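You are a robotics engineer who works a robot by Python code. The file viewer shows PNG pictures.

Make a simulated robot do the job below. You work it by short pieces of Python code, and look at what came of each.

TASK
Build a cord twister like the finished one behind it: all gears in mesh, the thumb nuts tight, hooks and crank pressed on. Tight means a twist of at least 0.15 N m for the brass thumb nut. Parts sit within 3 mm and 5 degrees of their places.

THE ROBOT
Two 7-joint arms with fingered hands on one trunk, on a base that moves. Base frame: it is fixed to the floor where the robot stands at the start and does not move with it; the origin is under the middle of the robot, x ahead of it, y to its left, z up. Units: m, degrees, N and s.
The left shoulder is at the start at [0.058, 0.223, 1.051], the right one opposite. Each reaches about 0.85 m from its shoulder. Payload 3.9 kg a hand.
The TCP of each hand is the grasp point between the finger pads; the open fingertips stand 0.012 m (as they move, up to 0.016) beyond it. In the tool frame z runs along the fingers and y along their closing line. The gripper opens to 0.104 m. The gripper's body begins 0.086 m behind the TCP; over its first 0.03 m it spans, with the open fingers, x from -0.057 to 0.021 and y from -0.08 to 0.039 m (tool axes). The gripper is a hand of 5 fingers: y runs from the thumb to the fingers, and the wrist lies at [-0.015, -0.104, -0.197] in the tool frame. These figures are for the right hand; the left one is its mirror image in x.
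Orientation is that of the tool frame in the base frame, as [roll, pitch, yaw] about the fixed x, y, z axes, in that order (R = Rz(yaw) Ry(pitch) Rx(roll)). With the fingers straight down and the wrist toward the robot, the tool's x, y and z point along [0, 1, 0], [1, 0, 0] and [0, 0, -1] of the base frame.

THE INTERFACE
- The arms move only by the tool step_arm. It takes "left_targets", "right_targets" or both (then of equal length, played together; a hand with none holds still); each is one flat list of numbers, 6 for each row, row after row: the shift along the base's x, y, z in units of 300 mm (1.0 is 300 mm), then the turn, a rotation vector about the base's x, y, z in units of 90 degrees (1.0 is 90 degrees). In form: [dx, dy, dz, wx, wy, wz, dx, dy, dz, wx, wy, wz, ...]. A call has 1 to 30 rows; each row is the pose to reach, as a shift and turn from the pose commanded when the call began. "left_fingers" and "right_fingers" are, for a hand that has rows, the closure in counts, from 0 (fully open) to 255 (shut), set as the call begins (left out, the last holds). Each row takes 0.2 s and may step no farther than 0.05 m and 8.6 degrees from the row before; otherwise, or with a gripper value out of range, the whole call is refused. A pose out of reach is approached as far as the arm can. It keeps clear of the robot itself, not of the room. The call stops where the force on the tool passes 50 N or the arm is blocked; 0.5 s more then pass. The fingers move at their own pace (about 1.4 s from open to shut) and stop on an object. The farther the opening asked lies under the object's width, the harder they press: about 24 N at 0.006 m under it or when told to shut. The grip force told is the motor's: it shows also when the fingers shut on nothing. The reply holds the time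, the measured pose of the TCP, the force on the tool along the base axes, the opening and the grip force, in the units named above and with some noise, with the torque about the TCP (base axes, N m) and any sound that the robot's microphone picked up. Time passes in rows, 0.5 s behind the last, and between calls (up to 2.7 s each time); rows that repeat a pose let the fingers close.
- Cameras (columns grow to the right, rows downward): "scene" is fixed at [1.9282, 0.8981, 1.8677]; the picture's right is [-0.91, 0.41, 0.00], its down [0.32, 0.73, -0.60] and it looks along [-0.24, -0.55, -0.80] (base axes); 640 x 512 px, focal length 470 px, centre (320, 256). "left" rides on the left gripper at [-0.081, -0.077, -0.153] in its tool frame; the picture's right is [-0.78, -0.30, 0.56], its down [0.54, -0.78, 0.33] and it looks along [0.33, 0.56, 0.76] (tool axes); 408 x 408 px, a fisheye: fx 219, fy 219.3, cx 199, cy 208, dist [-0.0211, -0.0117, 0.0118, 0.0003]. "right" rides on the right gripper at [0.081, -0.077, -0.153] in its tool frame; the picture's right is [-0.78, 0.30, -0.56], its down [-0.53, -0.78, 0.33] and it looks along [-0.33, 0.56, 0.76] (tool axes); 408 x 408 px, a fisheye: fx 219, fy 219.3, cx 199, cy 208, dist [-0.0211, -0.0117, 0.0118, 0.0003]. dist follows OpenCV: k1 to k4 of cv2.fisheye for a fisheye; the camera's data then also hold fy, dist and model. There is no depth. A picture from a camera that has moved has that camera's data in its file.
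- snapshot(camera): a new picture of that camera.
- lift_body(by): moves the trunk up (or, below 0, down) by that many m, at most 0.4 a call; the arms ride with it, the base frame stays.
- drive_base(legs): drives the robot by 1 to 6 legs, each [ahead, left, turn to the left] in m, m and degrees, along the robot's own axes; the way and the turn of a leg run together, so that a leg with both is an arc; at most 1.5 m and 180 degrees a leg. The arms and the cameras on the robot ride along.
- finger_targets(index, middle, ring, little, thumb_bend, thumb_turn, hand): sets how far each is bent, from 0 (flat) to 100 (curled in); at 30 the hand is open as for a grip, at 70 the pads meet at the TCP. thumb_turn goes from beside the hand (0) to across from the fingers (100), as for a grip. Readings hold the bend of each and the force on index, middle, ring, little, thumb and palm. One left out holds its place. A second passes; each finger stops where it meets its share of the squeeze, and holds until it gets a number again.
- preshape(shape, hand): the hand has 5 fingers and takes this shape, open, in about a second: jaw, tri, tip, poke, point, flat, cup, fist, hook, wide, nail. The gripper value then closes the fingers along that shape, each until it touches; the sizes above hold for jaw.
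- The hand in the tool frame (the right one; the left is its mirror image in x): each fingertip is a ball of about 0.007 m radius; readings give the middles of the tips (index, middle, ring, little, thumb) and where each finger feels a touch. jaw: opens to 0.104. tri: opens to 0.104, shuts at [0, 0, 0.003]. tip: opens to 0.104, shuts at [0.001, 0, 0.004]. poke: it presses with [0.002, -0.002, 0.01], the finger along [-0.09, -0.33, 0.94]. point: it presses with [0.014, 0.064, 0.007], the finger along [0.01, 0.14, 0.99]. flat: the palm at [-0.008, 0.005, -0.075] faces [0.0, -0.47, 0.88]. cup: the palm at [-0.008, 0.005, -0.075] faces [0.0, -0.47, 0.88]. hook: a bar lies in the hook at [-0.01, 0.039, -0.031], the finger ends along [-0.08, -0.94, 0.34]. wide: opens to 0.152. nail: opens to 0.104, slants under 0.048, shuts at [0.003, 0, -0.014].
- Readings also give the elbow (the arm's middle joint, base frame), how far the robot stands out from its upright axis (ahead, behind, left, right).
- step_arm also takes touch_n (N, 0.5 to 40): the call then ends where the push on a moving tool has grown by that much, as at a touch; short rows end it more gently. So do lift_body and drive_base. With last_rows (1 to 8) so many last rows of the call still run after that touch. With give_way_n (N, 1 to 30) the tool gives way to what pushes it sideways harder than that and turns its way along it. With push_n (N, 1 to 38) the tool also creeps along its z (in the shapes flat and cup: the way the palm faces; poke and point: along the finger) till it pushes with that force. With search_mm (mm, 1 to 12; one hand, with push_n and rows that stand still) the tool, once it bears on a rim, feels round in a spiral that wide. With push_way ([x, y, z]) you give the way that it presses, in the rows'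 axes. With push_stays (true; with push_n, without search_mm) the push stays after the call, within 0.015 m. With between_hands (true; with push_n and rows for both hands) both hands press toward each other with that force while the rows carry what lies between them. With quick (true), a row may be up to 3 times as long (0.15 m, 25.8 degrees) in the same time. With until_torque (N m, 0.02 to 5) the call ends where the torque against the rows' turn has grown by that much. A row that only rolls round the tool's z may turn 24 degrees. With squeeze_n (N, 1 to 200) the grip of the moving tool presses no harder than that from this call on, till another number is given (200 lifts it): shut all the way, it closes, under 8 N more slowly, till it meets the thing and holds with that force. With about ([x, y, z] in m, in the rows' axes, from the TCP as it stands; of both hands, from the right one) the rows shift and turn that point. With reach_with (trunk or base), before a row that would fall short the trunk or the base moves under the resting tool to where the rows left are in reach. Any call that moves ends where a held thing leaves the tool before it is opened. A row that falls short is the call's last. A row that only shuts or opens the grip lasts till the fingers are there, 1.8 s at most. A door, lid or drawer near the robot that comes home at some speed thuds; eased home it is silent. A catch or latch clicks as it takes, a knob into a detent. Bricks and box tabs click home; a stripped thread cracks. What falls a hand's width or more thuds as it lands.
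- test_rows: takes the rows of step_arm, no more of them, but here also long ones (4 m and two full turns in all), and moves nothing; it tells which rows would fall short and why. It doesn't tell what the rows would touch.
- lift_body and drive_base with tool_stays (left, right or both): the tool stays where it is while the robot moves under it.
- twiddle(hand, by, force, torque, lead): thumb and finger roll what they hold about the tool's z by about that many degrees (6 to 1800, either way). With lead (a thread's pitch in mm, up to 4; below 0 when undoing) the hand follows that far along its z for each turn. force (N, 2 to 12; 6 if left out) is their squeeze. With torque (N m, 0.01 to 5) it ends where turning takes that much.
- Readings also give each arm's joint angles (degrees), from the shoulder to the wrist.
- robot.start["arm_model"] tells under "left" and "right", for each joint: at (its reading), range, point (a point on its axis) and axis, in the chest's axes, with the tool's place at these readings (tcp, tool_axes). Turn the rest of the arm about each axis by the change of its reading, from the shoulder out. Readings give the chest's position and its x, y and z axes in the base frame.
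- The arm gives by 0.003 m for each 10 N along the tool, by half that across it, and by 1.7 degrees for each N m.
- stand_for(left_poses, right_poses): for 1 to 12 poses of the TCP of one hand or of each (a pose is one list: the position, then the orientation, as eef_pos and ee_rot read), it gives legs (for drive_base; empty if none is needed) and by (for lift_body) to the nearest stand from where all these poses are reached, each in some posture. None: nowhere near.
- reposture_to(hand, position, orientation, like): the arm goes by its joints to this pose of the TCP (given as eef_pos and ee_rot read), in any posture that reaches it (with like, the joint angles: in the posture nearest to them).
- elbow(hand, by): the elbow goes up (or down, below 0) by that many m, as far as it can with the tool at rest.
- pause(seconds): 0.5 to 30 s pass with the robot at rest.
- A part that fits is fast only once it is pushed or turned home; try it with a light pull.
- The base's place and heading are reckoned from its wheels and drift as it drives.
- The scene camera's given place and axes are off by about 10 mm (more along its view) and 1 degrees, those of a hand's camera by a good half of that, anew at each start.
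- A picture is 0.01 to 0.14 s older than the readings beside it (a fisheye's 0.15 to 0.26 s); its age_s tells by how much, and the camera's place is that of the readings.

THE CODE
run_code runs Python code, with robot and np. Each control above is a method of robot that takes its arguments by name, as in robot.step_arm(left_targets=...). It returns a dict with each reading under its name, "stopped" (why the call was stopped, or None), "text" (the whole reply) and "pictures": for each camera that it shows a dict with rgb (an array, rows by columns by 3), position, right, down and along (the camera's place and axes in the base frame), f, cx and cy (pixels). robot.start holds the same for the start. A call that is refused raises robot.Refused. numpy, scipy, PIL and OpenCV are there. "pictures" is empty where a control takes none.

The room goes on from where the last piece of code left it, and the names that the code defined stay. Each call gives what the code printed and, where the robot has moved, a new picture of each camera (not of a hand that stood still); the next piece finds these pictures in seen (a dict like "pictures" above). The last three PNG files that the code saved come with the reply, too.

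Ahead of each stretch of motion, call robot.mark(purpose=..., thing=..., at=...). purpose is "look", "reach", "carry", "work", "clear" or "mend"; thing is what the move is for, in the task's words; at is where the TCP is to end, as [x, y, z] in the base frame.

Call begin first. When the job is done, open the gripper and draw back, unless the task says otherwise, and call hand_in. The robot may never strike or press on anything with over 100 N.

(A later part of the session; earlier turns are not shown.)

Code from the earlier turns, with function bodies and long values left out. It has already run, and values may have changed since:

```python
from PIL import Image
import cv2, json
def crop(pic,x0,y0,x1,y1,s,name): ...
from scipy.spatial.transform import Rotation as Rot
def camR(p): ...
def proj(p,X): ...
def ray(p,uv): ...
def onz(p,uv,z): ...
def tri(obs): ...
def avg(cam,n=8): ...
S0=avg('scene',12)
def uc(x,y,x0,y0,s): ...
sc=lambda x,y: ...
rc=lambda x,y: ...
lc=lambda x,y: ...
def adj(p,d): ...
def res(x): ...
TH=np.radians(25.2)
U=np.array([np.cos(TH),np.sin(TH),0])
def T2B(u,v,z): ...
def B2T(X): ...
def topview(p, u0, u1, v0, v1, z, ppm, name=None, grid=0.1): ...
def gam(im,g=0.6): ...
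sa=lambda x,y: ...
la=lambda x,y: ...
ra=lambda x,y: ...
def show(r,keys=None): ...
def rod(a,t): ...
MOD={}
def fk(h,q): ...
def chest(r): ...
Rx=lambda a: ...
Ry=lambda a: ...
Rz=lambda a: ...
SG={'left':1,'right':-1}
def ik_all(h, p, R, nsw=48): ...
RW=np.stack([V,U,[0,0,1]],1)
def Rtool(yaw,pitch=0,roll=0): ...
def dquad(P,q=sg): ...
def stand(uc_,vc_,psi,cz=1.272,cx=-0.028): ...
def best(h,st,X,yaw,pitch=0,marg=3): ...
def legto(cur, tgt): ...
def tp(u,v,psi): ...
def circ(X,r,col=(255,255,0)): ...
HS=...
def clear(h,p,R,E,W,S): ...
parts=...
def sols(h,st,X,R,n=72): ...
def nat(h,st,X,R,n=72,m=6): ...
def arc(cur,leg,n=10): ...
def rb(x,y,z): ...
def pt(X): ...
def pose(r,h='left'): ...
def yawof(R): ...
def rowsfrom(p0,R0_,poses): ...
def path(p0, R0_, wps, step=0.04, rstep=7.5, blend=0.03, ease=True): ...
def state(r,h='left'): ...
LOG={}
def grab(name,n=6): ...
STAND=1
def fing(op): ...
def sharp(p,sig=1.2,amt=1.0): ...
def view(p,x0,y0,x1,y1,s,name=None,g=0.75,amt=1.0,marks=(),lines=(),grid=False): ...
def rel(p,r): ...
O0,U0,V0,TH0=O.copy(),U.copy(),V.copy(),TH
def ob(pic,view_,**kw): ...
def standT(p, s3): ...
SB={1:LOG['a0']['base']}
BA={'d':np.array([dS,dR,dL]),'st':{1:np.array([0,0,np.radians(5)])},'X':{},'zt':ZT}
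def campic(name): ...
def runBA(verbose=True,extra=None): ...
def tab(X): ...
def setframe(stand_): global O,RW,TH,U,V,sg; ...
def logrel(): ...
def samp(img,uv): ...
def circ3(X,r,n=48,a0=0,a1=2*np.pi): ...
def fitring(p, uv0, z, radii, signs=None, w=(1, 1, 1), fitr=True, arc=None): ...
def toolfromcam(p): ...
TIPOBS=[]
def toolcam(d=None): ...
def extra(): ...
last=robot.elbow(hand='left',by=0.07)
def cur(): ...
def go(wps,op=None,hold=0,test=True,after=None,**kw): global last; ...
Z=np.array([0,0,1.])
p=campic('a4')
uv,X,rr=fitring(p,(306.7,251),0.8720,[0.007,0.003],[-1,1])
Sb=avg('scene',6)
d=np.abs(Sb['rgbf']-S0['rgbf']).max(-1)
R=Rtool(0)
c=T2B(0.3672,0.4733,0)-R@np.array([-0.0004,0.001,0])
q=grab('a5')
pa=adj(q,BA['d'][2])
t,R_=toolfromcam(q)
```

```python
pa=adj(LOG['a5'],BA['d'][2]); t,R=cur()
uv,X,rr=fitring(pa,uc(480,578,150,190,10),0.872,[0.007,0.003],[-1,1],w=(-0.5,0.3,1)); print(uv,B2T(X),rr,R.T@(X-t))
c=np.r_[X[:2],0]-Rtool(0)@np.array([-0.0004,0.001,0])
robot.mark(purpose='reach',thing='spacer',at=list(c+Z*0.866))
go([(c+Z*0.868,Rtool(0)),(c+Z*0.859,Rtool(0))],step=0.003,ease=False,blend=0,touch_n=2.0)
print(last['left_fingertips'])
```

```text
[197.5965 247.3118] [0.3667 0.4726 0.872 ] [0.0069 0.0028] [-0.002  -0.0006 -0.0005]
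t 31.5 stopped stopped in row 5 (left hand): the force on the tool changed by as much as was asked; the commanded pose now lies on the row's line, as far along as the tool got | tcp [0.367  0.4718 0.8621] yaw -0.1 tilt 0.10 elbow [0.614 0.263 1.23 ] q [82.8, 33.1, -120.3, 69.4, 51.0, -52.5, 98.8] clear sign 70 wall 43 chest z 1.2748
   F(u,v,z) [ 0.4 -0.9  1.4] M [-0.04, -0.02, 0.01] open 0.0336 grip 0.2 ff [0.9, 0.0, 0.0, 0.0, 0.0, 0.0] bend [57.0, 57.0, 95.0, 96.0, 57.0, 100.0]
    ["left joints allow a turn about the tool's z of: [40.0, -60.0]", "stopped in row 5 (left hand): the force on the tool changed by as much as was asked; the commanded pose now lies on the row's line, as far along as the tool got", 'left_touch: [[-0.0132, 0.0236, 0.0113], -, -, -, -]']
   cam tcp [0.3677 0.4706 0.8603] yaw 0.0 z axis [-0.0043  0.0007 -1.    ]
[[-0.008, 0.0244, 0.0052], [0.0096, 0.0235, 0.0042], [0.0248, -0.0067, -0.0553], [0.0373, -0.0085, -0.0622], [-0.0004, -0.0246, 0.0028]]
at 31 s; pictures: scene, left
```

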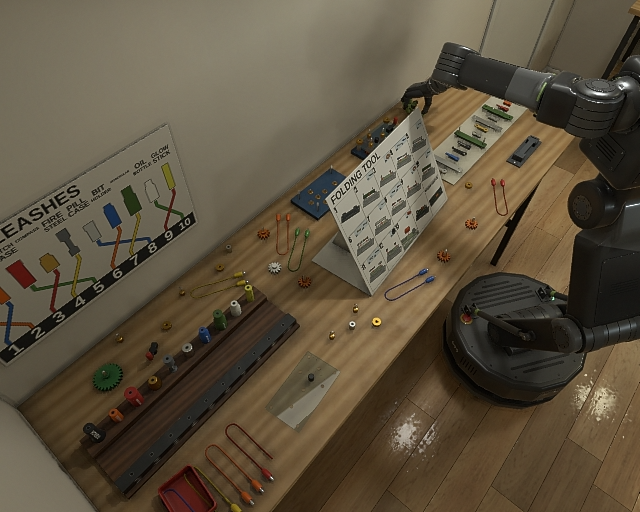

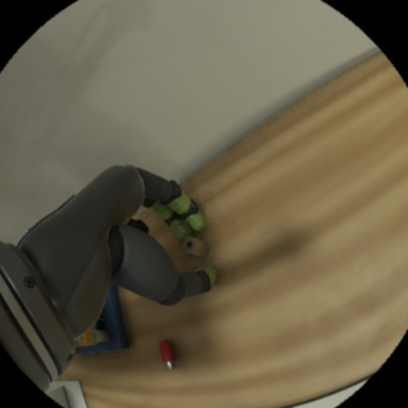

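```python
q=grab('a6')
for k,uv0 in (('a4',(306.7,251)),('a5',uc(480,578,150,190,10)),('a6',(190,244))):
    uv,X,rr=fitring(campic(k),uv0,0.870,[0.007,0.003],[-1,1],w=(-0.5,0.3,1)); print(k,uv,tab(X),rr); ob(k,None,sp1b=uv)
def extra():
    c=toolcam(); return np.r_[np.concatenate([(proj(c,x)-uv)/0.7 for x,uv in TIPOBS]),(BA['zt']-0.8497)/0.0007]
ks=runBA(False,extra); setframe(1); print(tab(BA['X']['sp1b']),tab(BA['X']['sp1']),tab(BA['X']['bS']))
t,R=cur(); X=onz(adj(q,BA['d'][2]),uv,BA['X']['sp1b'][2]); e=R.T@(X-t); print('spacer top in tool',e)
d=R@np.array([e[0]+0.0004,e[1]-0.001,0]); print(d)
go([(t+d+Z*0.003,R)],op=0,hold=4,squeeze_n=18)
print(last['left_fingertips'])
q=grab('a7'); view(q,150,190,280,320,10,'a.png')
```

```text
a4 [306.4221 250.6127] [0.3673 0.4737 0.87  ] [0.007  0.0029]
a5 [197.6009 247.3108] [0.3678 0.4736 0.87  ] [0.007  0.0028]
a6 [189.0034 244.0408] [0.3674 0.472  0.87  ] [0.007  0.0028]
cost 38.1 n 199 zt 0.8500+-0.0007
dL [ 0.0025  0.0011  0.0053  0.0007 -0.002  -0.0089] sd [0.0005 0.0006 0.0014 0.0016 0.0013 0.0017]
{1: array([ 0.0205, -0.0104,  4.612 ])}
L0 rms 0.37 {'mat1': array([0.3, 0.9]), 'signtop1': array([ 0.5, -0.8])}
a0 rms 0.17 {'fnBR': array([0.7, 0. ])}
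a6 rms 0.93 {'sp1b': array([-0.3, -1.3])}
[0.3695 0.4726 0.8672] [0.4587 0.4972 0.872 ] [0.9057 0.4611 0.8633]
spacer top in tool [ 0.0011  0.003  -0.0069]
[ 0.0021 -0.0013 -0.    ]
t 32.9 stopped None | tcp [0.3695 0.4702 0.8658] yaw -0.1 tilt 0.14 elbow [0.618 0.263 1.234] q [83.2, 33.6, -120.2, 69.7, 51.3, -52.5, 98.2] clear sign 72 wall 45 chest z 1.2748
   F(u,v,z) [-1.   1.2  0.2] M [0.01, 0.0, 0.0] open 0.0022 grip 14.9 ff [1.1, 1.9, 0.0, 0.0, 2.2, 0.1] bend [70.0, 69.0, 95.0, 96.0, 67.0, 100.0]
    ["left joints allow a turn about the tool's z of: [40.0, -60.0]", 'left_mean force: [0.14, 0.17, 0.19]', 'left_touch: [[-0.0052, 0.0019, 0.0038], [0.0052, 0.0038, 0.0044], -, -, [-0.0001, -0.0078, 0.0036]]']
   cam tcp [0.3703 0.4705 0.8643] yaw -0.0 z axis [-0.0052  0.0008 -1.    ]
[[-0.0095, 0.0063, 0.0044], [0.0078, 0.0079, 0.0052], [0.0248, -0.0067, -0.0553], [0.0373, -0.0085, -0.0622], [-0.0002, -0.0146, 0.0044]]
at 33 s; pictures: scene, left, a.png
```

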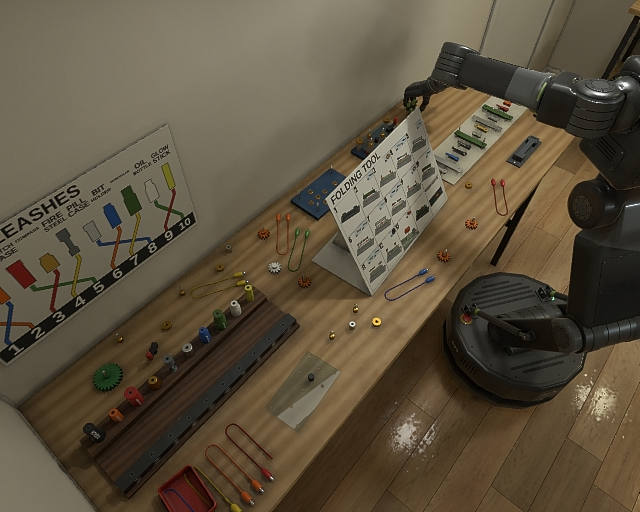

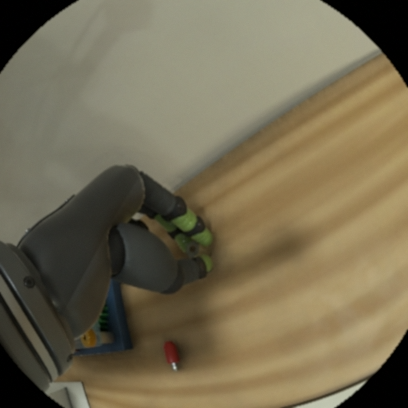

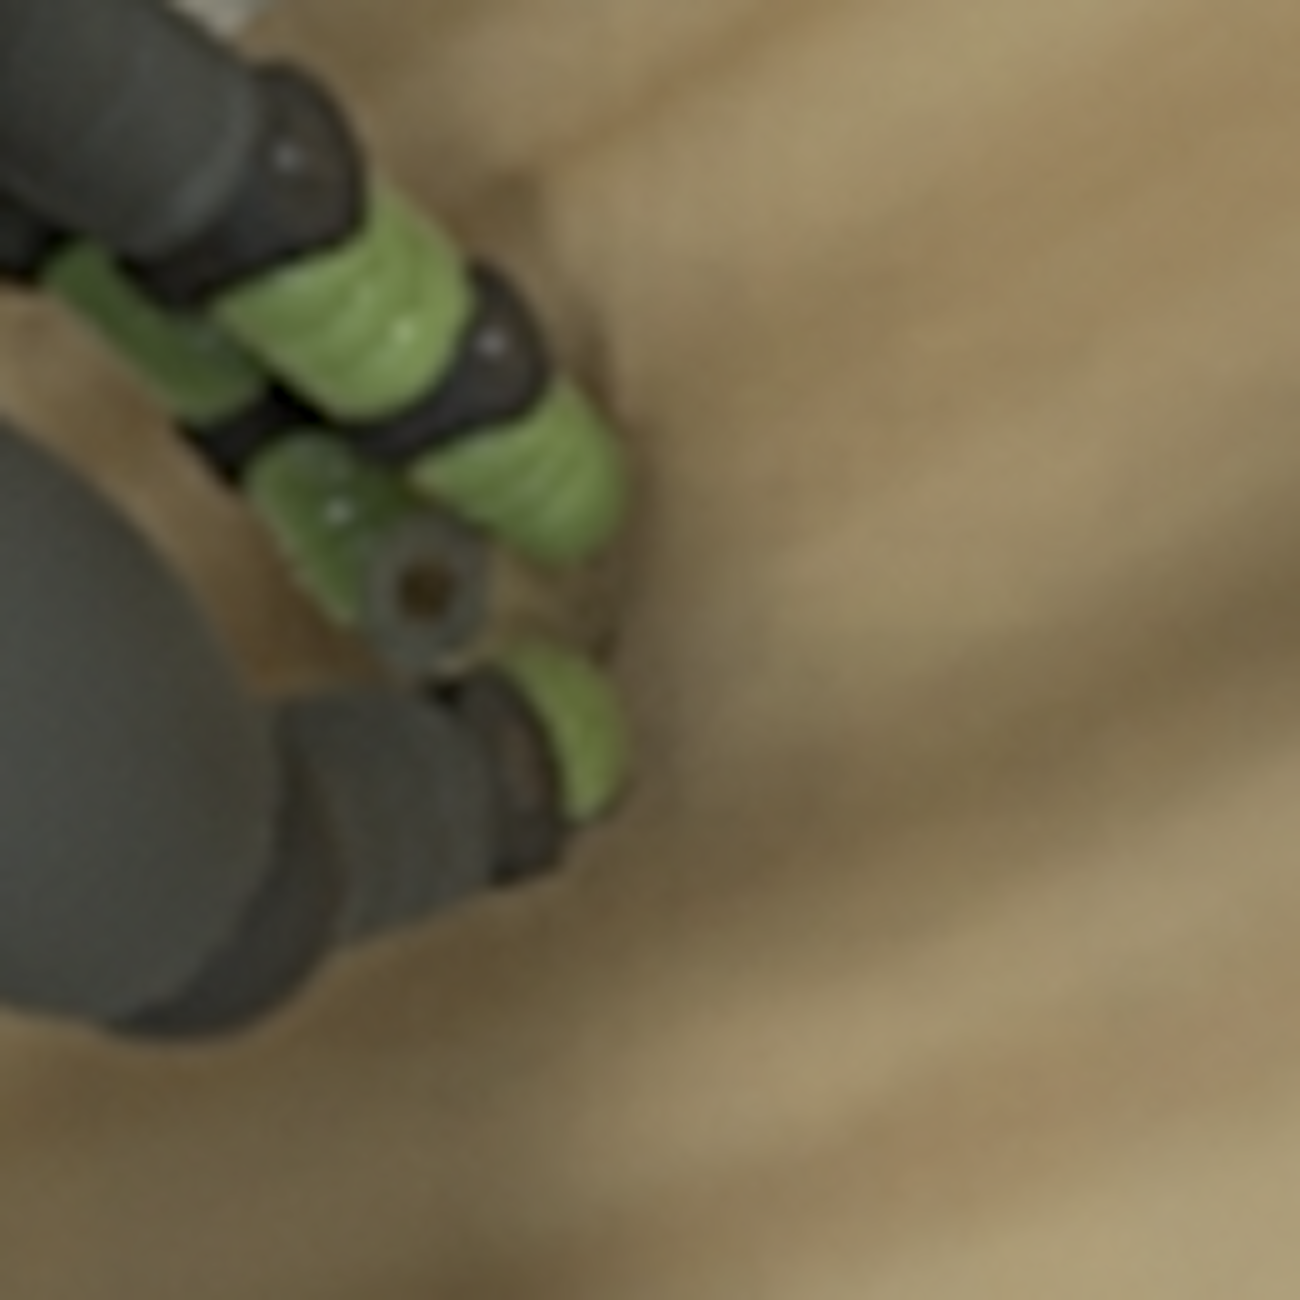

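```python
robot.mark(purpose='carry',thing='spacer to the rear right post',at=list(T2B(0.80,0.497,0.885)))
t,R=cur()
go([(t+Z*0.04,R),(T2B(0.38,0.40,1.04),Rtool(0)),(T2B(0.40,0.36,1.14),Rtool(0))],step=0.04)
print(last['left_fingertips'])
q=grab('a8'); view(q,160,200,250,290,10,'a.png')
bx,by,bh=last['robot x, y, heading']; print('robot',B2T([bx,by,0]),bh-np.degrees(TH)+90)
def selfclear(h,st,p,R,E,W):
    cp,cR=st; H=HS.copy(); H[:,0]*=-SG[h]; P=p+H[:,:3]@R.T; r=H[:,3]
    t=np.linspace(0,1,6)[:,None]; P=np.r_[P,W+(E-W)*t]; r=np.r_[r,np.full(6,0.04)]
    L=(P-cp)@cR
    def box(lo,hi): return np.linalg.norm(L-np.clip(L,lo,hi),axis=1)-r
    return min(box([-0.12,-0.15,-0.25],[0.12,0.15,0.1]).min(),box([-0.1,-0.125,-0.45],[0.06,0.125,-0.2]).min())
def feas(st,X,yaw,h='left'):
    R=Rtool(yaw); b=None
    for s in nat(h,st,X,R,48):
        W=X+R@np.array([SG[h]*0.015,-0.1045,-0.197]); sc_=selfclear(h,st,X,R,T2B(*s[1]),W)
        if sc_<0.025: continue
        if b is None or s[2][0]>b[2][0]: b=s
    return b
tg2={'FL':(0.942,0.426,0.877),'FR':(0.802,0.424,0.877),'BL':(0.942,0.498,0.877),'BR':(0.802,0.496,0.877),'sun':(0.905,0.461,0.885),'pF':(0.905,0.431,0.89),'green':(0.829,0.46,0.89)}
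parts['sp2']=(0.746,0.415)
for s_ in ((0.88,-0.13,-35),(0.88,-0.18,-35),(0.95,-0.15,-45),(0.92,-0.19,-55),(0.80,-0.15,-35)):
    st=stand(*s_); print(s_,'shoulder',B2T(st[0]+st[1]@np.array([0.0378,0.223,0])))
    for k,yaws in (('FL',(-90,-75,-60)),('FR',(-90,-75,-60)),('BL',(0,20)),('BR',(0,20)),('pF',(-90,-75)),('green',(-90,-60))):
        print('  ',k,[(y,None if b is None else (round(b[2][0]*1e3),np.round(b[0]).astype(int).tolist())) for y in yaws for b in [feas(st,T2B(*tg2[k]),y)]])
    out=''
    for k,X in parts.items():
        if k=='sp1': continue
        ok=[y for y in range(-150,181,30) for b in [feas(st,T2B(*X,0.865),y)] if b is not None and b[2][0]>0.012 and b[2][1]>0]
        out+=' %s:%s'%(k,ok)
    print(out)
```

```text
t 35.9 stopped None | tcp [0.3982 0.3593 1.1435] yaw -0.1 tilt 0.14 elbow [0.717 0.245 1.368] q [116.3, 49.3, -111.6, 110.4, 68.2, -85.8, 95.8] clear sign 196 wall 156 chest z 1.2754
   F(u,v,z) [-0.1  0.1 -0.8] M [0.0, 0.03, 0.0] open 0.0014 grip 12.7 ff [9.6, 14.9, 0.1, 0.0, 10.3, 0.0] bend [71.0, 68.0, 100.0, 100.0, 68.0, 100.0]
    ["left joints allow a turn about the tool's z of: [230.0, -110.0]", 'left_touch: [[-0.0051, 0.0024, 0.0024], [0.0058, 0.007, 0.0055], -, -, [0.0001, -0.0035, 0.0026]]']
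   cam tcp [0.3994 0.3584 1.1415] yaw -0.0 z axis [ 0.0004 -0.0029 -1.    ]
[[-0.0089, 0.0021, 0.0038], [0.0094, 0.0085, 0.0038], [0.0254, -0.0044, -0.0662], [0.0362, -0.0065, -0.0704], [-0.0002, -0.0089, 0.0019]]
robot [ 0.4683 -0.1958  0.    ] -35.2880208234013
(0.88, -0.13, -35) shoulder [1.057  0.0059 1.272 ]
   FL [(-90, (59, [87, 70, -124, 89, 134, 30, -71])), (-75, (41, [70, 75, -103, 96, 104, 25, -34])), (-60, (29, [87, 74, -125, 102, 69, 17, 16]))]
   FR [(-90, (48, [84, 51, -119, 83, 123, 25, -48])), (-75, (31, [77, 55, -107, 90, 84, 25, -4])), (-60, (19, [75, 55, -106, 95, 55, 29, 35]))]
   BL [(0, (39, [96, 57, -138, 97, 38, 49, 109])), (20, (38, [93, 53, -132, 95, 46, 63, 121]))]
   BR [(0, (33, [95, 33, -137, 84, 52, 51, 114])), (20, (30, [92, 28, -134, 78, 61, 63, 123]))]
   pF [(-90, (55, [86, 66, -120, 88, 128, 30, -62])), (-75, (37, [72, 71, -101, 95, 97, 27, -25]))]
   green [(-90, (75, [93, 49, -133, 77, 150, 27, -70])), (-60, (46, [88, 56, -122, 90, 71, 21, 25]))]
 sp2:[-120, -90, -60] sp3:[] sp4:[] g1:[-150, -120, -90, -60, 0, 30, 60, 90, 120, 150, 180] g2:[-150, 60, 90, 120, 150, 180] g3:[-90, -60, -30, 0, 30, 60] g4:[-150, 150, 180] gw:[-150, -120, 90, 120, 150, 180] gg:[] crank:[0, 90] h1:[] h2:[] h3:[] h4:[] n1:[-150, -120, -90, -60, -30, 0] n2:[150, 180] n3:[30, 60] n4:[] cover:[]
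(0.88, -0.18, -35) shoulder [ 1.057  -0.0441  1.272 ]
   FL [(-90, (45, [92, 62, -135, 75, 156, 34, -87])), (-75, (34, [95, 65, -137, 83, 147, 21, -67])), (-60, (18, [97, 66, -138, 90, 106, 12, -16]))]
   FR [(-90, (44, [92, 41, -138, 68, -16, -28, 100])), (-75, (31, [94, 44, -138, 77, 146, 14, -50])), (-60, (19, [95, 45, -138, 83, 77, 11, 30]))]
   BL [(0, (23, [94, 54, -136, 85, 45, 42, 101])), (20, (25, [96, 46, -141, 82, 55, 53, 117]))]
   BR [(0, (16, [93, 31, -137, 71, 59, 44, 103])), (20, (11, [90, 26, -134, 65, 67, 58, 113]))]
   pF [(-90, (48, [92, 58, -131, 74, 151, 34, -80])), (-75, (37, [94, 61, -132, 82, 137, 22, -55]))]
   green [(-90, (60, [93, 42, -140, 60, -9, -36, 94])), (-60, (40, [93, 49, -132, 77, 107, 15, -5]))]
 sp2:[-120, -90] sp3:[] sp4:[120] g1:[-150, -120, -90, -60, -30, 0, 30, 60, 90, 120, 150, 180] g2:[-150, -120, 60, 90, 120, 150, 180] g3:[-90, -60, -30, 0, 30, 60] g4:[-150, -120, 150, 180] gw:[-150, -120, -90, 90, 120, 150, 180] gg:[] crank:[30, 60] h1:[] h2:[0, 30] h3:[90, 120] h4:[] n1:[-150, -120, -90, -60, -30, 0, 30] n2:[120, 150, 180] n3:[0, 30, 60] n4:[0, 30, 60] cover:[]
(0.95, -0.15, -45) shoulder [1.1008 0.0146 1.272 ]
   FL [(-90, (59, [12, 67, -26, 90, 94, 50, -47])), (-75, (41, [-1, 51, 1, 97, 68, 61, -29])), (-60, (30, [-3, 60, -9, 102, 58, 49, 0]))]
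   FR [(-90, (48, [79, 56, -111, 80, 114, 27, -38])), (-75, (31, [69, 59, -97, 87, 78, 29, 3])), (-60, (19, [67, 59, -95, 92, 53, 34, 38]))]
   BL [(0, (43, [91, 63, -129, 96, 39, 55, 108])), (20, (45, [95, 55, -135, 92, 50, 64, 125]))]
   BR [(0, (34, [91, 38, -132, 79, 54, 55, 111])), (20, (29, [92, 30, -136, 72, 68, 62, 123]))]
   pF [(-90, (55, [44, 71, -65, 89, 102, 41, -43])), (-75, (37, [24, 69, -41, 96, 79, 41, -16]))]
   green [(-90, (75, [90, 55, -126, 75, 140, 27, -60])), (-60, (46, [82, 61, -113, 89, 65, 25, 31]))]
 sp2:[-120, -90, -60] sp3:[] sp4:[] g1:[-150, -120, -90, -60, -30, 0, 30, 60, 90, 120, 150, 180] g2:[-150, 30, 60, 90, 120, 150, 180] g3:[-90, -60, -30, 0, 30, 60] g4:[150, 180] gw:[-150, 90, 120, 150, 180] gg:[] crank:[] h1:[] h2:[] h3:[] h4:[] n1:[-150, -120, -90, -60, -30, 0] n2:[150, 180] n3:[60] n4:[] cover:[]
(0.92, -0.19, -55) shoulder [ 1.0399 -0.0017  1.272 ]
   FL [(-90, (45, [-34, 78, 9, 87, 117, 41, -64])), (-75, (34, [-45, 76, 20, 94, 101, 32, -38])), (-60, None)]
   FR [(-90, (48, [90, 71, -128, 82, 138, 23, -60])), (-75, (31, [74, 75, -108, 89, 93, 21, -10])), (-60, (19, [71, 76, -104, 95, 57, 25, 36]))]
   BL [(0, (7, [6, 79, -32, 96, 34, 58, 88])), (20, (34, [94, 76, -133, 94, 45, 62, 118]))]
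   BR [(0, (31, [96, 56, -139, 84, 50, 50, 112])), (20, (28, [92, 51, -134, 79, 60, 63, 122]))]
   pF [(-90, (37, [-14, 79, -8, 87, 112, 42, -56])), (-75, (25, [-28, 77, 6, 94, 95, 35, -30]))]
   green [(-90, (75, [95, 71, -135, 76, 151, 29, -73])), (-60, (46, [81, 78, -114, 90, 75, 21, 18]))]
 sp2:[-120, -90, -60] sp3:[] sp4:[] g1:[-150, -120, -90, -60, -30, 0, 30, 60, 90, 120, 150, 180] g2:[-150, -120, 30, 60, 90, 120, 150, 180] g3:[-90, 60] g4:[] gw:[120, 150, 180] gg:[] crank:[] h1:[] h2:[] h3:[] h4:[] n1:[-150, -120, -90, -60, -30, 0, 30, 60] n2:[] n3:[] n4:[] cover:[0]
(0.8, -0.15, -35) shoulder [ 0.977  -0.0141  1.272 ]
   FL [(-90, (41, [97, 75, -138, 82, 151, 36, -91])), (-75, (23, [81, 81, -118, 89, 131, 27, -64])), (-60, (-3, [4, 80, -30, 96, 91, 30, -24]))]
   FR [(-90, (48, [96, 56, -139, 83, 156, 25, -80])), (-75, (31, [91, 61, -129, 90, 116, 17, -34])), (-60, (17, [91, 63, -129, 96, 65, 16, 28]))]
   BL [(0, (22, [98, 68, -139, 95, 37, 42, 100])), (20, (23, [93, 64, -132, 94, 42, 57, 113]))]
   BR [(0, (27, [96, 45, -138, 89, 46, 48, 110])), (20, (25, [93, 41, -134, 85, 54, 61, 121]))]
   pF [(-90, (46, [95, 72, -133, 83, 145, 35, -83])), (-75, (34, [99, 75, -136, 91, 134, 23, -60]))]
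   green [(-90, (63, [92, 59, -131, 75, 152, 34, -80])), (-60, (43, [96, 63, -134, 90, 96, 15, -3]))]
 sp2:[-120, -90] sp3:[] sp4:[] g1:[-150, -120, 30, 60, 90, 120, 150, 180] g2:[-150, 90, 120, 150, 180] g3:[-90, -60, -30, 0, 60] g4:[-150, 150, 180] gw:[-150, -120, -90, 120, 150, 180] gg:[] crank:[] h1:[] h2:[30] h3:[] h4:[] n1:[-150, -120, -90, -60, -30, 0, 30, 60, 90, 120, 150] n2:[] n3:[30, 60] n4:[30, 60] cover:[]
at 36 s; pictures: scene, left, a.png
```

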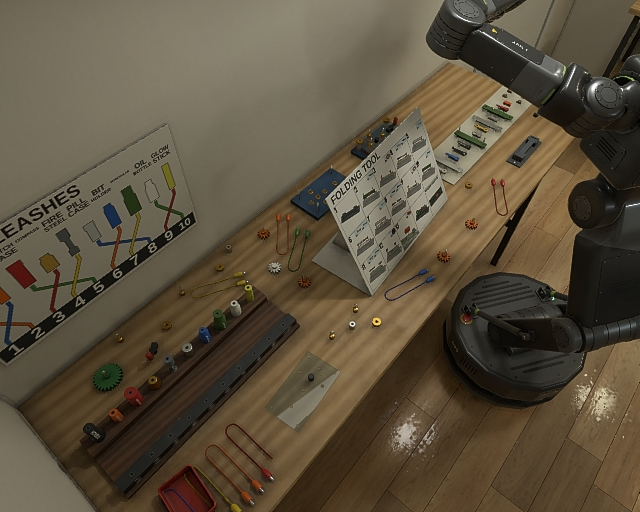

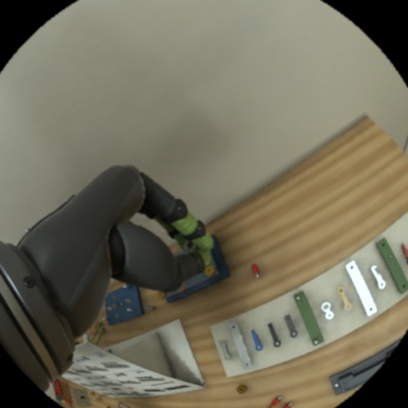

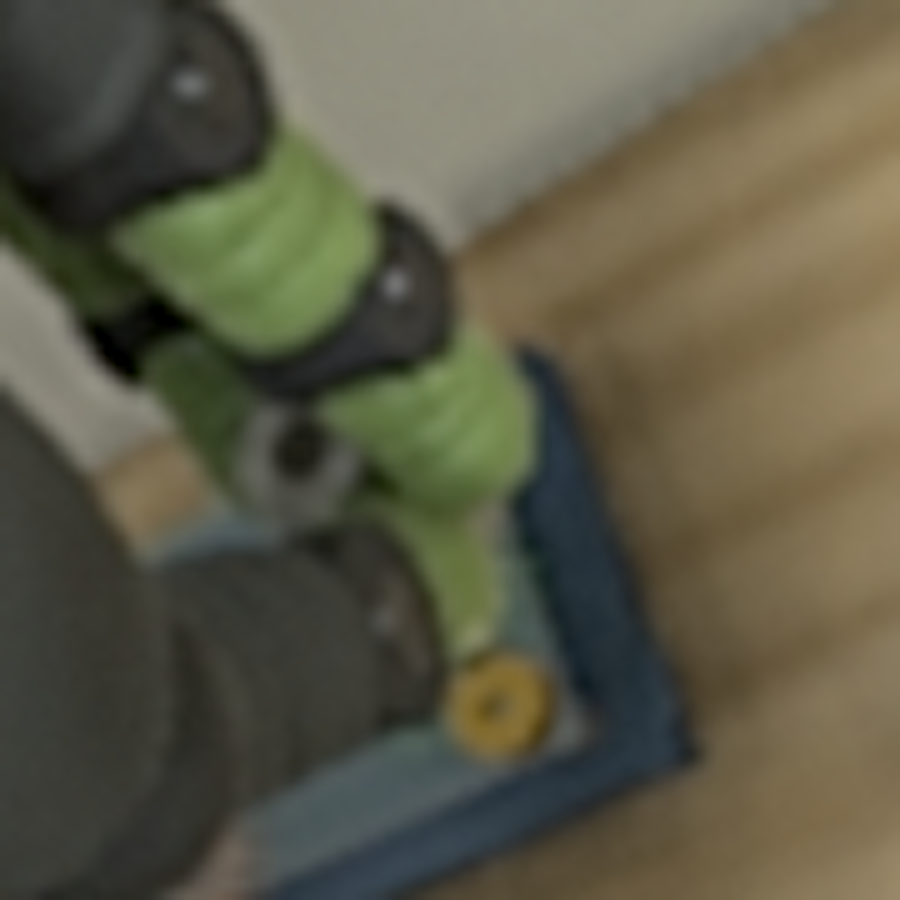

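```python
def drive_to(u,v,psi=None,**kw):
    global last,STAND
    c=last['robot x, y, heading']; X=T2B(u,v,0); hd=c[2] if psi is None else np.degrees(TH)-90+psi
    leg=legto(c,(X[0],X[1],hd)); print('leg',np.round(leg,3))
    old=STAND; last=robot.drive_base(legs=[leg],**kw); STAND+=1
    c2=last['robot x, y, heading']; SB[STAND]=c2
    # carry the correction over to the new stand
    s3=BA['st'][old]; a=np.r_[SB[old][:2],0]; b=np.r_[c2[:2],0]; tb=a+Rz(s3[2])@(b-a)+np.r_[s3[:2],0]
    BA['st'][STAND]=np.r_[(tb-b)[:2],s3[2]]; setframe(STAND)
    print('robot',B2T(b),c2[2]-np.degrees(TH)+90); state(last)
robot.mark(purpose='carry',thing='spacer to the rear right post',at=list(T2B(0.82,0.43,1.14)))
drive_to(0.89,-0.125)
q=grab('b0'); p=campic('b0')
view(q,130,190,330,390,6,'a.png',marks=[proj(p,BA['X'][k]) for k in BA['X']],grid=True)
```

```text
leg [-0.186  0.385  0.   ]
robot [ 0.8877 -0.1278  0.    ] -35.38802082340129
t 38.7 stopped None | tcp [0.8157 0.4285 1.1423] yaw -0.5 tilt 0.22 elbow [1.14  0.317 1.37 ] q [116.3, 49.3, -111.6, 110.4, 68.2, -85.8, 95.8] clear sign 88 wall 87 chest z 1.2758
   F(u,v,z) [0.4 0.5 0. ] M [0.0, 0.01, 0.01] open 0.0024 grip 14.5 ff [13.5, 17.8, 0.0, 0.0, 10.6, 0.1] bend [71.0, 67.0, 100.0, 100.0, 68.0, 100.0]
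    ['left_touch: [[-0.0061, 0.0034, 0.0027], [0.0056, 0.0081, 0.0055], -, -, [-0.0003, -0.0042, 0.0028]]']
at 39 s; pictures: scene, right, left, a.png
```

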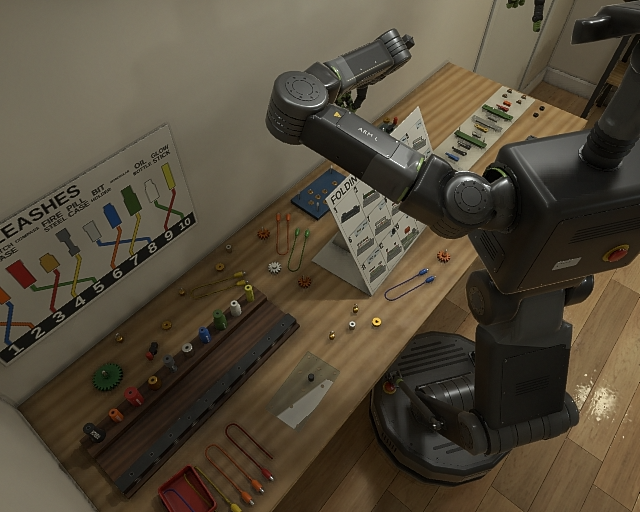

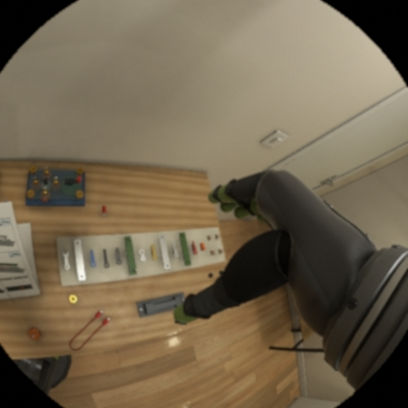

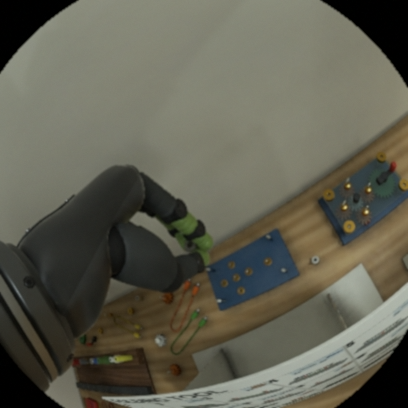

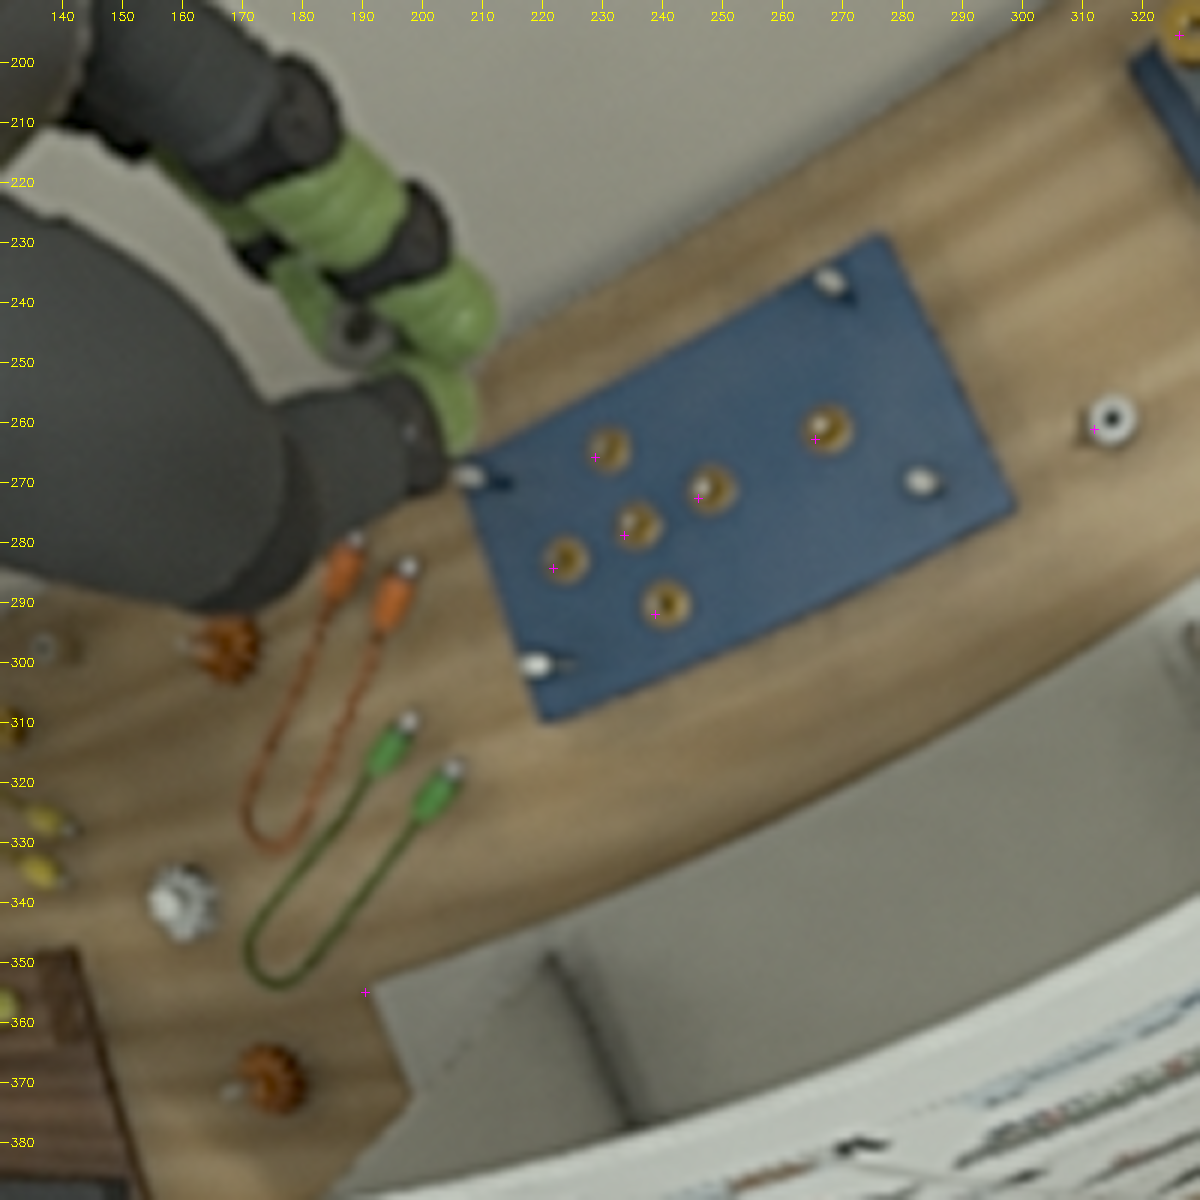

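```python
p=campic('b0')
W_=(1,0.3,-1)
for k,xy in dict(bG=(828,429),bR=(712,490),bS=(638,526),bL=(565,560),bB=(609,450),bF=(666,604)).items():
    uv,X,rr=fitring(p,uc(*xy,130,190,6),0.8635,[0.008],[-1],w=W_); print(k,uv,tab(X),rr); ob('b0',None,**{k:uv})
uv,X,rr=fitring(p,uc(1112,419,130,190,6),0.868,[0.007,0.003],[-1,1]); print(uv,tab(X),rr); ob('b0',None,sp2=uv)
ob('b0',(130,190,6),sbL=(370,985))
view(LOG['b0'],305,135,408,255,11,'a.png',grid=True)
view(LOG['b0'],195,220,310,320,11,'b.png',grid=True)
view(LOG['b0'],90,330,400,408,4,'c.png',grid=True)
```

```text
bG [267.5308 261.1404] [0.8239 0.4601 0.8635] [0.0079]
bR [248.1808 271.1911] [0.8695 0.4611 0.8635] [0.0081]
bS [235.9237 277.2533] [0.8995 0.4617 0.8635] [0.008]
bL [223.9554 282.9054] [0.9298 0.4624 0.8635] [0.0081]
bB [231.1819 264.5466] [0.8989 0.4921 0.8635] [0.0078]
bF [240.5542 290.29  ] [0.9006 0.4315 0.8635] [0.0081]
[314.9087 259.3172] [0.7387 0.4139 0.868 ] [0.0073 0.0023]
at 39 s; pictures: a.png, b.png, c.png
```

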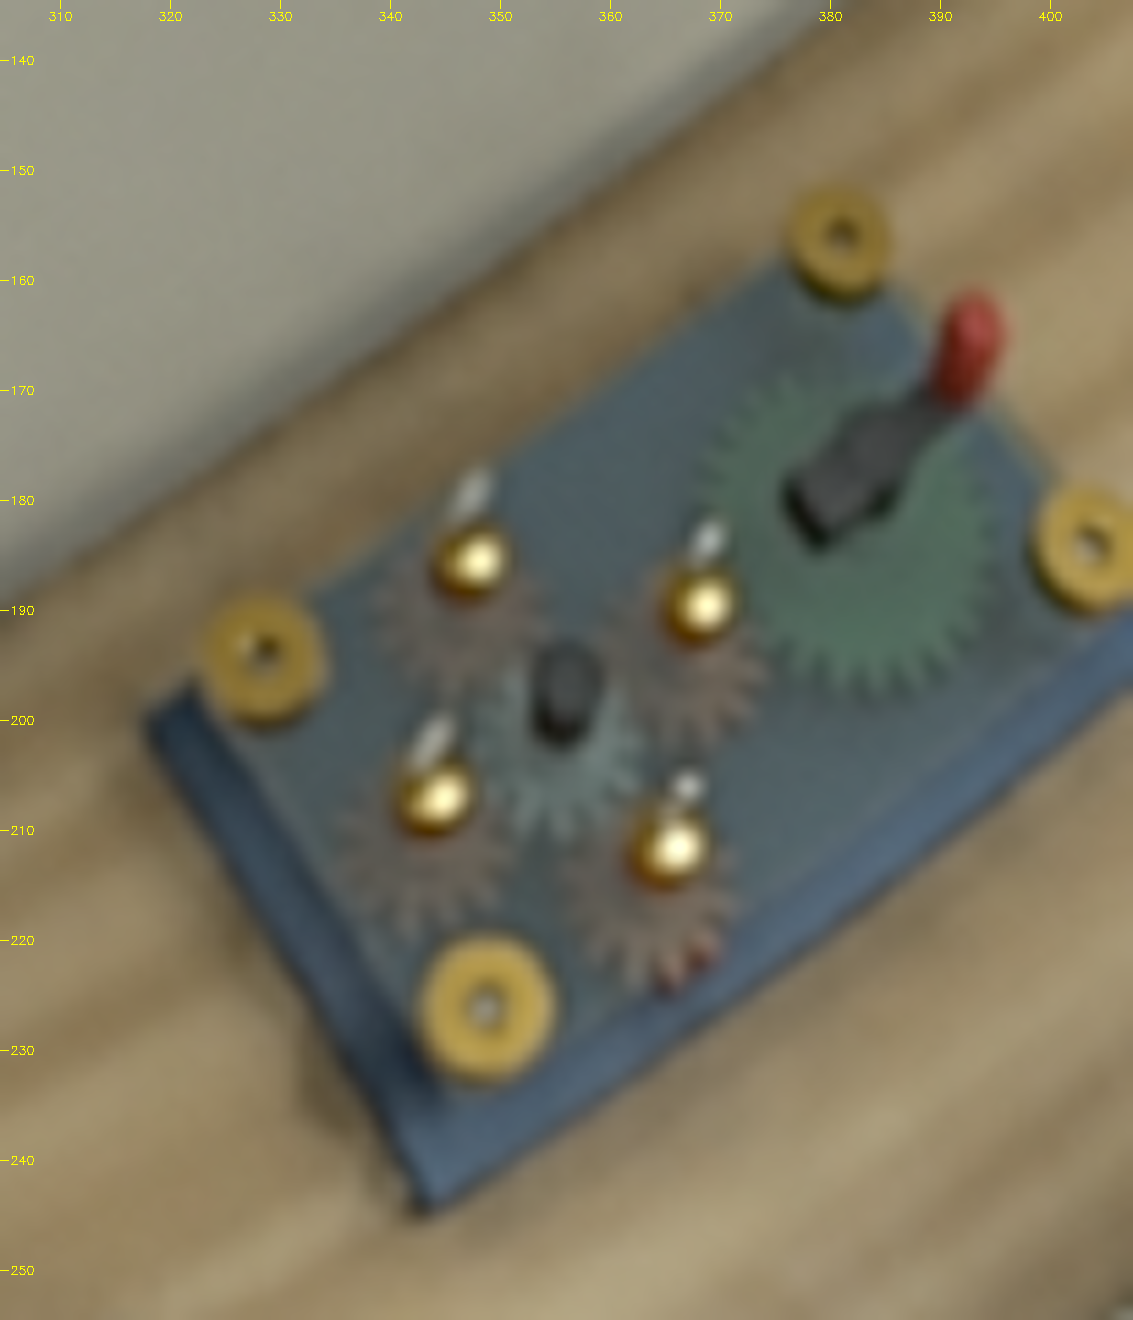

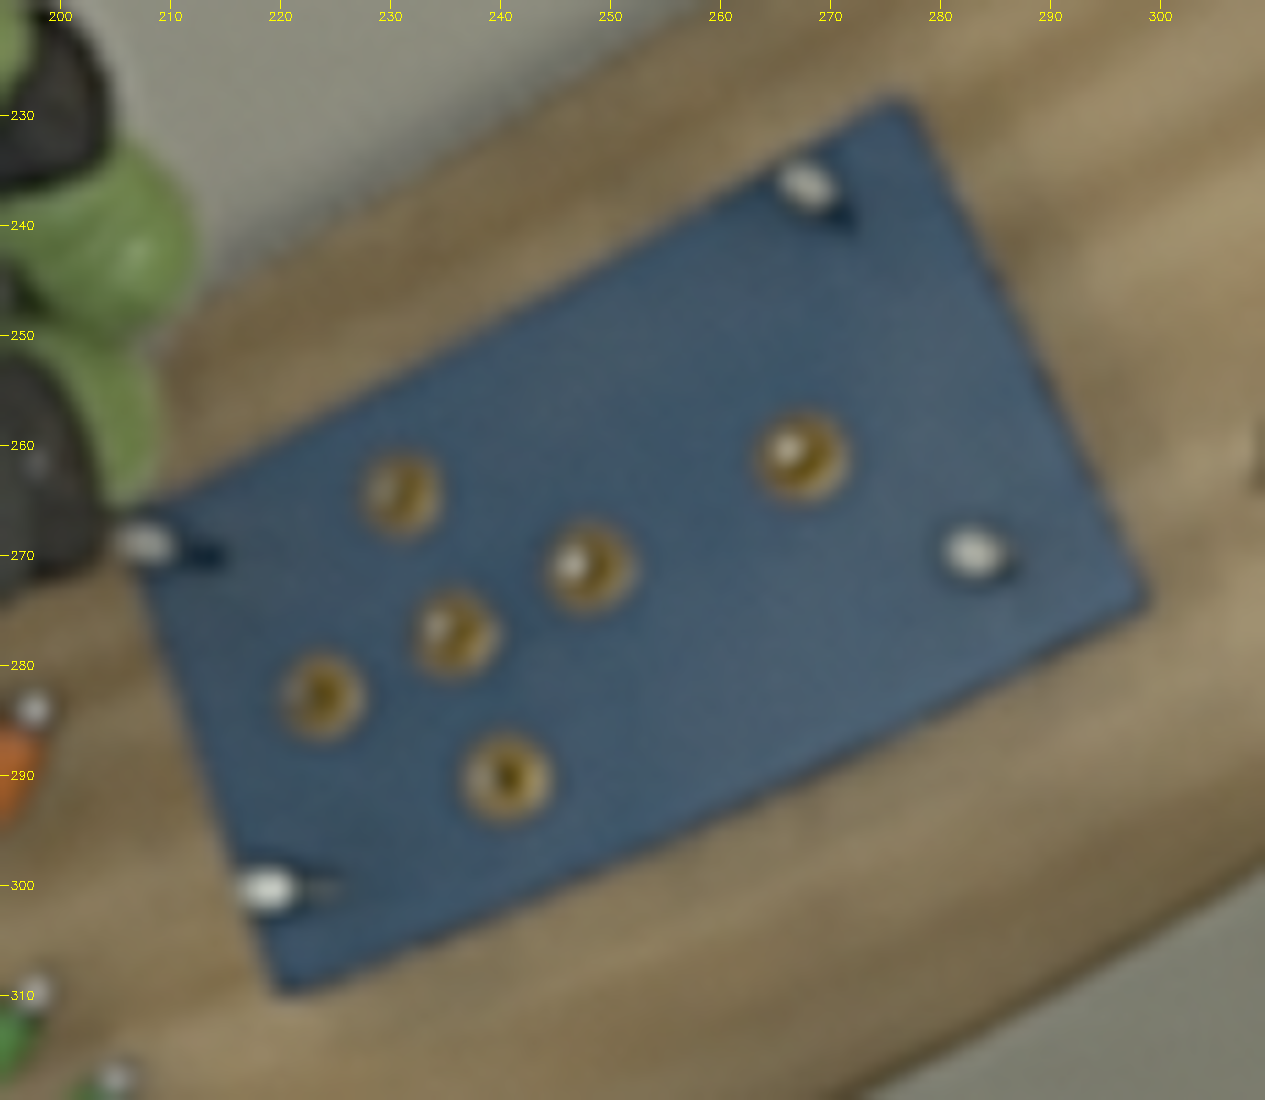

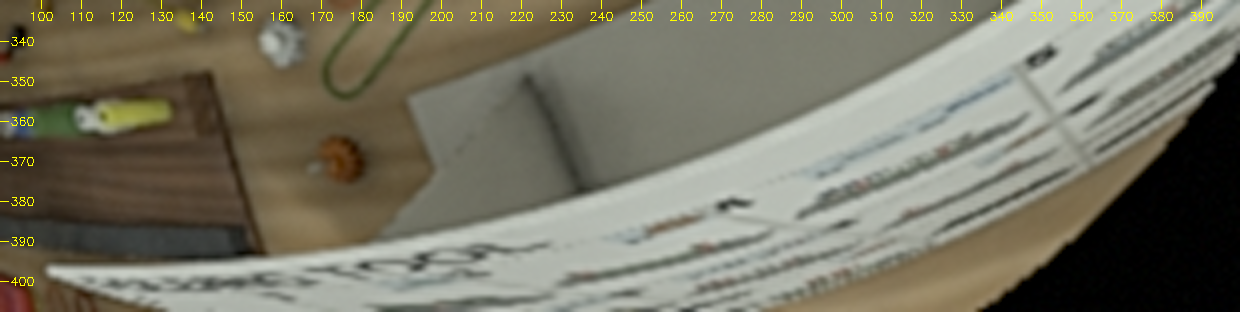

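```python
ob('b0',(305,135,11),fnBR=(841,237),fnFR=(1092,547),fnBL=(264,654),fnFL=(487,1007))
ob('a0',(140,255,8),fnFL=(503,623)); ob('b0',(90,330,4),signtop2=(47,269))
ks=runBA(False,extra); setframe(STAND)
for k in ('bG','bR','bS','bL','bB','bF','fnBR','fnFR','fnBL','fnFL','sp2','signtop1','signtop2','sbL','sbR'): print(k,tab(BA['X'][k]))
def jac(h,q):
    p,R,pp,ax=fk(h,q); J=np.r_[np.cross(ax,p-pp).T,ax.T]; return p,R,pp,J
def simulate(q0,poses,h='left',r=None,w=np.ones(7)):
    cp,cR=chest(r or last); q=np.array(q0,float); out=[]; rng=MOD[h]['rng']
    for X,R in poses:
        for it in range(25):
            p,Rc,pp,J=jac(h,q); e=np.r_[cR.T@(X-cp)-p,Rot.from_matrix(cR.T@R@Rc.T).as_rotvec()]
            if np.abs(e).max()<1e-4: break
            Jw=J*w; dq=w*(Jw.T@np.linalg.solve(Jw@Jw.T+1e-5*np.eye(6),e)); dq*=min(1,0.05/np.abs(dq).max()); q=np.clip(q+np.degrees(dq),rng[:,0],rng[:,1])
        P=cp+pp@cR.T; out.append((q.copy(),B2T(P[3]),clear(h,X,R,P[3],P[5],P[1]),np.abs(e).max()))
    return out
def predict(wps,q0=None,**pk):
    p0,R0_=cur(); o=simulate(last['left_joint angles'] if q0 is None else q0,path(p0,R0_,wps,**pk))
    print('pred: min sign %.0f wall %.0f maxerr %.4f end q'%(min(x[2][0] for x in o)*1e3,min(x[2][1] for x in o)*1e3,max(x[3] for x in o)),np.round(o[-1][0]),'elbow',np.round(o[-1][1],3),'end sign %.0f'%(o[-1][2][0]*1e3)); return o
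o=predict([(T2B(0.80,0.485,0.96),Rtool(10))])
o=predict([(T2B(0.80,0.485,0.96),Rtool(10)),(T2B(0.80,0.496,0.877),Rtool(10))])
# check of the predictor on the last descent and lift
o=simulate([116.3,49.3,-111.6,110.4,68.2,-85.8,95.8],path(*cur(),[(T2B(0.38+0.419,0.40+0.068,1.04),Rtool(0)),(T2B(0.37+0.419,0.47+0.068,0.865),Rtool(0))])); print(np.round(o[-1][0]),'was [83.2, 33.6, -120.2, 69.7, 51.3, -52.5, 98.2]')
```

```text
cost 45.8 n 227 zt 0.8502+-0.0007
dL [ 0.0024  0.0016  0.0051  0.0019 -0.0011 -0.0084] sd [0.0005 0.0006 0.0014 0.0015 0.0013 0.0017]
{1: array([ 0.0198, -0.0114,  4.662 ]), 2: array([0.0118, 0.0229, 5.0001])}
L0 rms 0.40 {'mat1': array([0.3, 0.9]), 'signtop1': array([ 0.4, -0.8])}
S0 rms 0.27 {'sbL': array([-0.9, -0.2])}
a6 rms 0.91 {'sp1b': array([-0.3, -1.2])}
bG [0.8269 0.4595 0.8648]
bR [0.8725 0.4605 0.8646]
bS [0.9024 0.4608 0.8649]
bL [0.933  0.4616 0.8643]
bB [0.9019 0.4914 0.8651]
bF [0.9029 0.4302 0.8656]
fnBR [0.5147 0.4965 0.8982]
fnFR [0.5158 0.4231 0.9004]
fnBL [0.6576 0.4984 0.8982]
fnFL [0.6594 0.4258 0.9001]
sp2 [0.7418 0.414  0.8684]
signtop1 [0.6619 0.3207 1.1139]
signtop2 [1.0784 0.2896 1.1124]
sbL [1.0833 0.3305 0.85  ]
sbR [0.6664 0.3608 0.8485]
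pred: min sign 29 wall 29 maxerr 0.0000 end q [  95.   39. -119.   91.   55.  -73.  110.] elbow [1.067 0.336 1.288] end sign 29
pred: min sign 23 wall 18 maxerr 0.0000 end q [  85.   34. -121.   80.   50.  -65.  113.] elbow [1.043 0.334 1.242] end sign 29
[  82.   33. -120.   69.   51.  -52.   99.] was [83.2, 33.6, -120.2, 69.7, 51.3, -52.5, 98.2]
at 39 s; pictures: none, as the robot has not moved
```

```python
PO={}
for k,o in dict(BR=[('S0',uc(463,594,280,100,9)),('a1',uc(578,166,70,280,10)),('b0',uc(798,181,195,220,11))],
                FL=[('S0',uc(340,927,280,100,9)),('a1',uc(320,551,70,280,10)),('b0',uc(258,887,195,220,11))],
                FR=[('a1',uc(633,464,70,280,10)),('b0',uc(967,550,195,220,11)),('a0',uc(353,851,140,255,8))],
                BL=[('S0',uc(170,822,280,100,9)),('b0',uc(135,541,195,220,11)),('a0',uc(126,928,140,255,8))]).items():
    X,e=tri([(campic(a),uv) for a,uv in o]); PO[k]=tab(X); print(k,PO[k],e)
wp=[(T2B(0.805,0.475,1.07),Rtool(5)),(T2B(PO['BR'][0],PO['BR'][1]-0.004,0.945),Rtool(10))]
predict(wp)
robot.mark(purpose='carry',thing='spacer to the rear right post',at=list(T2B(*PO['BR'][:2],0.877)))
go(wp,squeeze_n=7,op=0,step=0.035); print(last['left_fingertips'])
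q=grab('b1'); view(q,150,195,290,335,9,'a.png',marks=[proj(campic('b1'),O0+U0*x[0]+V0*x[1]+Z*x[2]) for x in PO.values()],grid=True)
```

```text
BR [0.8007 0.4956 0.895 ] [array([-0.1, -0.1]), array([0. , 0.1]), array([0.1, 0.1])]
FL [0.9443 0.426  0.8962] [array([0.3, 0.1]), array([ 0.1, -0. ]), array([-0.5, -0.1])]
FR [0.8014 0.4236 0.8971] [array([-0., -0.]), array([ 0.1, -0.1]), array([0. , 0.1])]
BL [0.9443 0.498  0.8949] [array([0.2, 0.1]), array([ 0.2, -0.1]), array([-0.2,  0. ])]
pred: min sign 29 wall 22 maxerr 0.0000 end q [  93.   38. -119.   88.   54.  -71.  110.] elbow [1.063 0.336 1.28 ] end sign 29
t 40.7 stopped None | tcp [0.8019 0.4918 0.9461] yaw 10.1 tilt 0.10 elbow [1.069 0.335 1.278] q [92.4, 38.6, -117.8, 88.4, 53.6, -71.5, 109.3] clear sign 30 wall 22 chest z 1.2751
   F(u,v,z) [-0.8 -0.3 -0.2] M [-0.02, 0.01, 0.0] open 0.0029 grip 6.6 ff [8.0, 8.8, 0.0, 0.1, 4.7, 0.0] bend [71.0, 68.0, 100.0, 100.0, 67.0, 100.0]
    ["left joints allow a turn about the tool's z of: [60.0, -90.0]", 'left_touch: [[-0.0044, 0.0033, 0.0047], [0.0066, 0.007, 0.0045], -, -, [0.0, -0.0042, 0.0032]]']
   cam tcp [0.8023 0.4914 0.9449] yaw 10.1 z axis [-0.004  -0.0002 -1.    ]
[[-0.0093, 0.0036, 0.0047], [0.0103, 0.0104, 0.0036], [0.0254, -0.0044, -0.0662], [0.0362, -0.0065, -0.0704], [-0.0009, -0.0091, 0.0021]]
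at 41 s; pictures: scene, left, a.png
```

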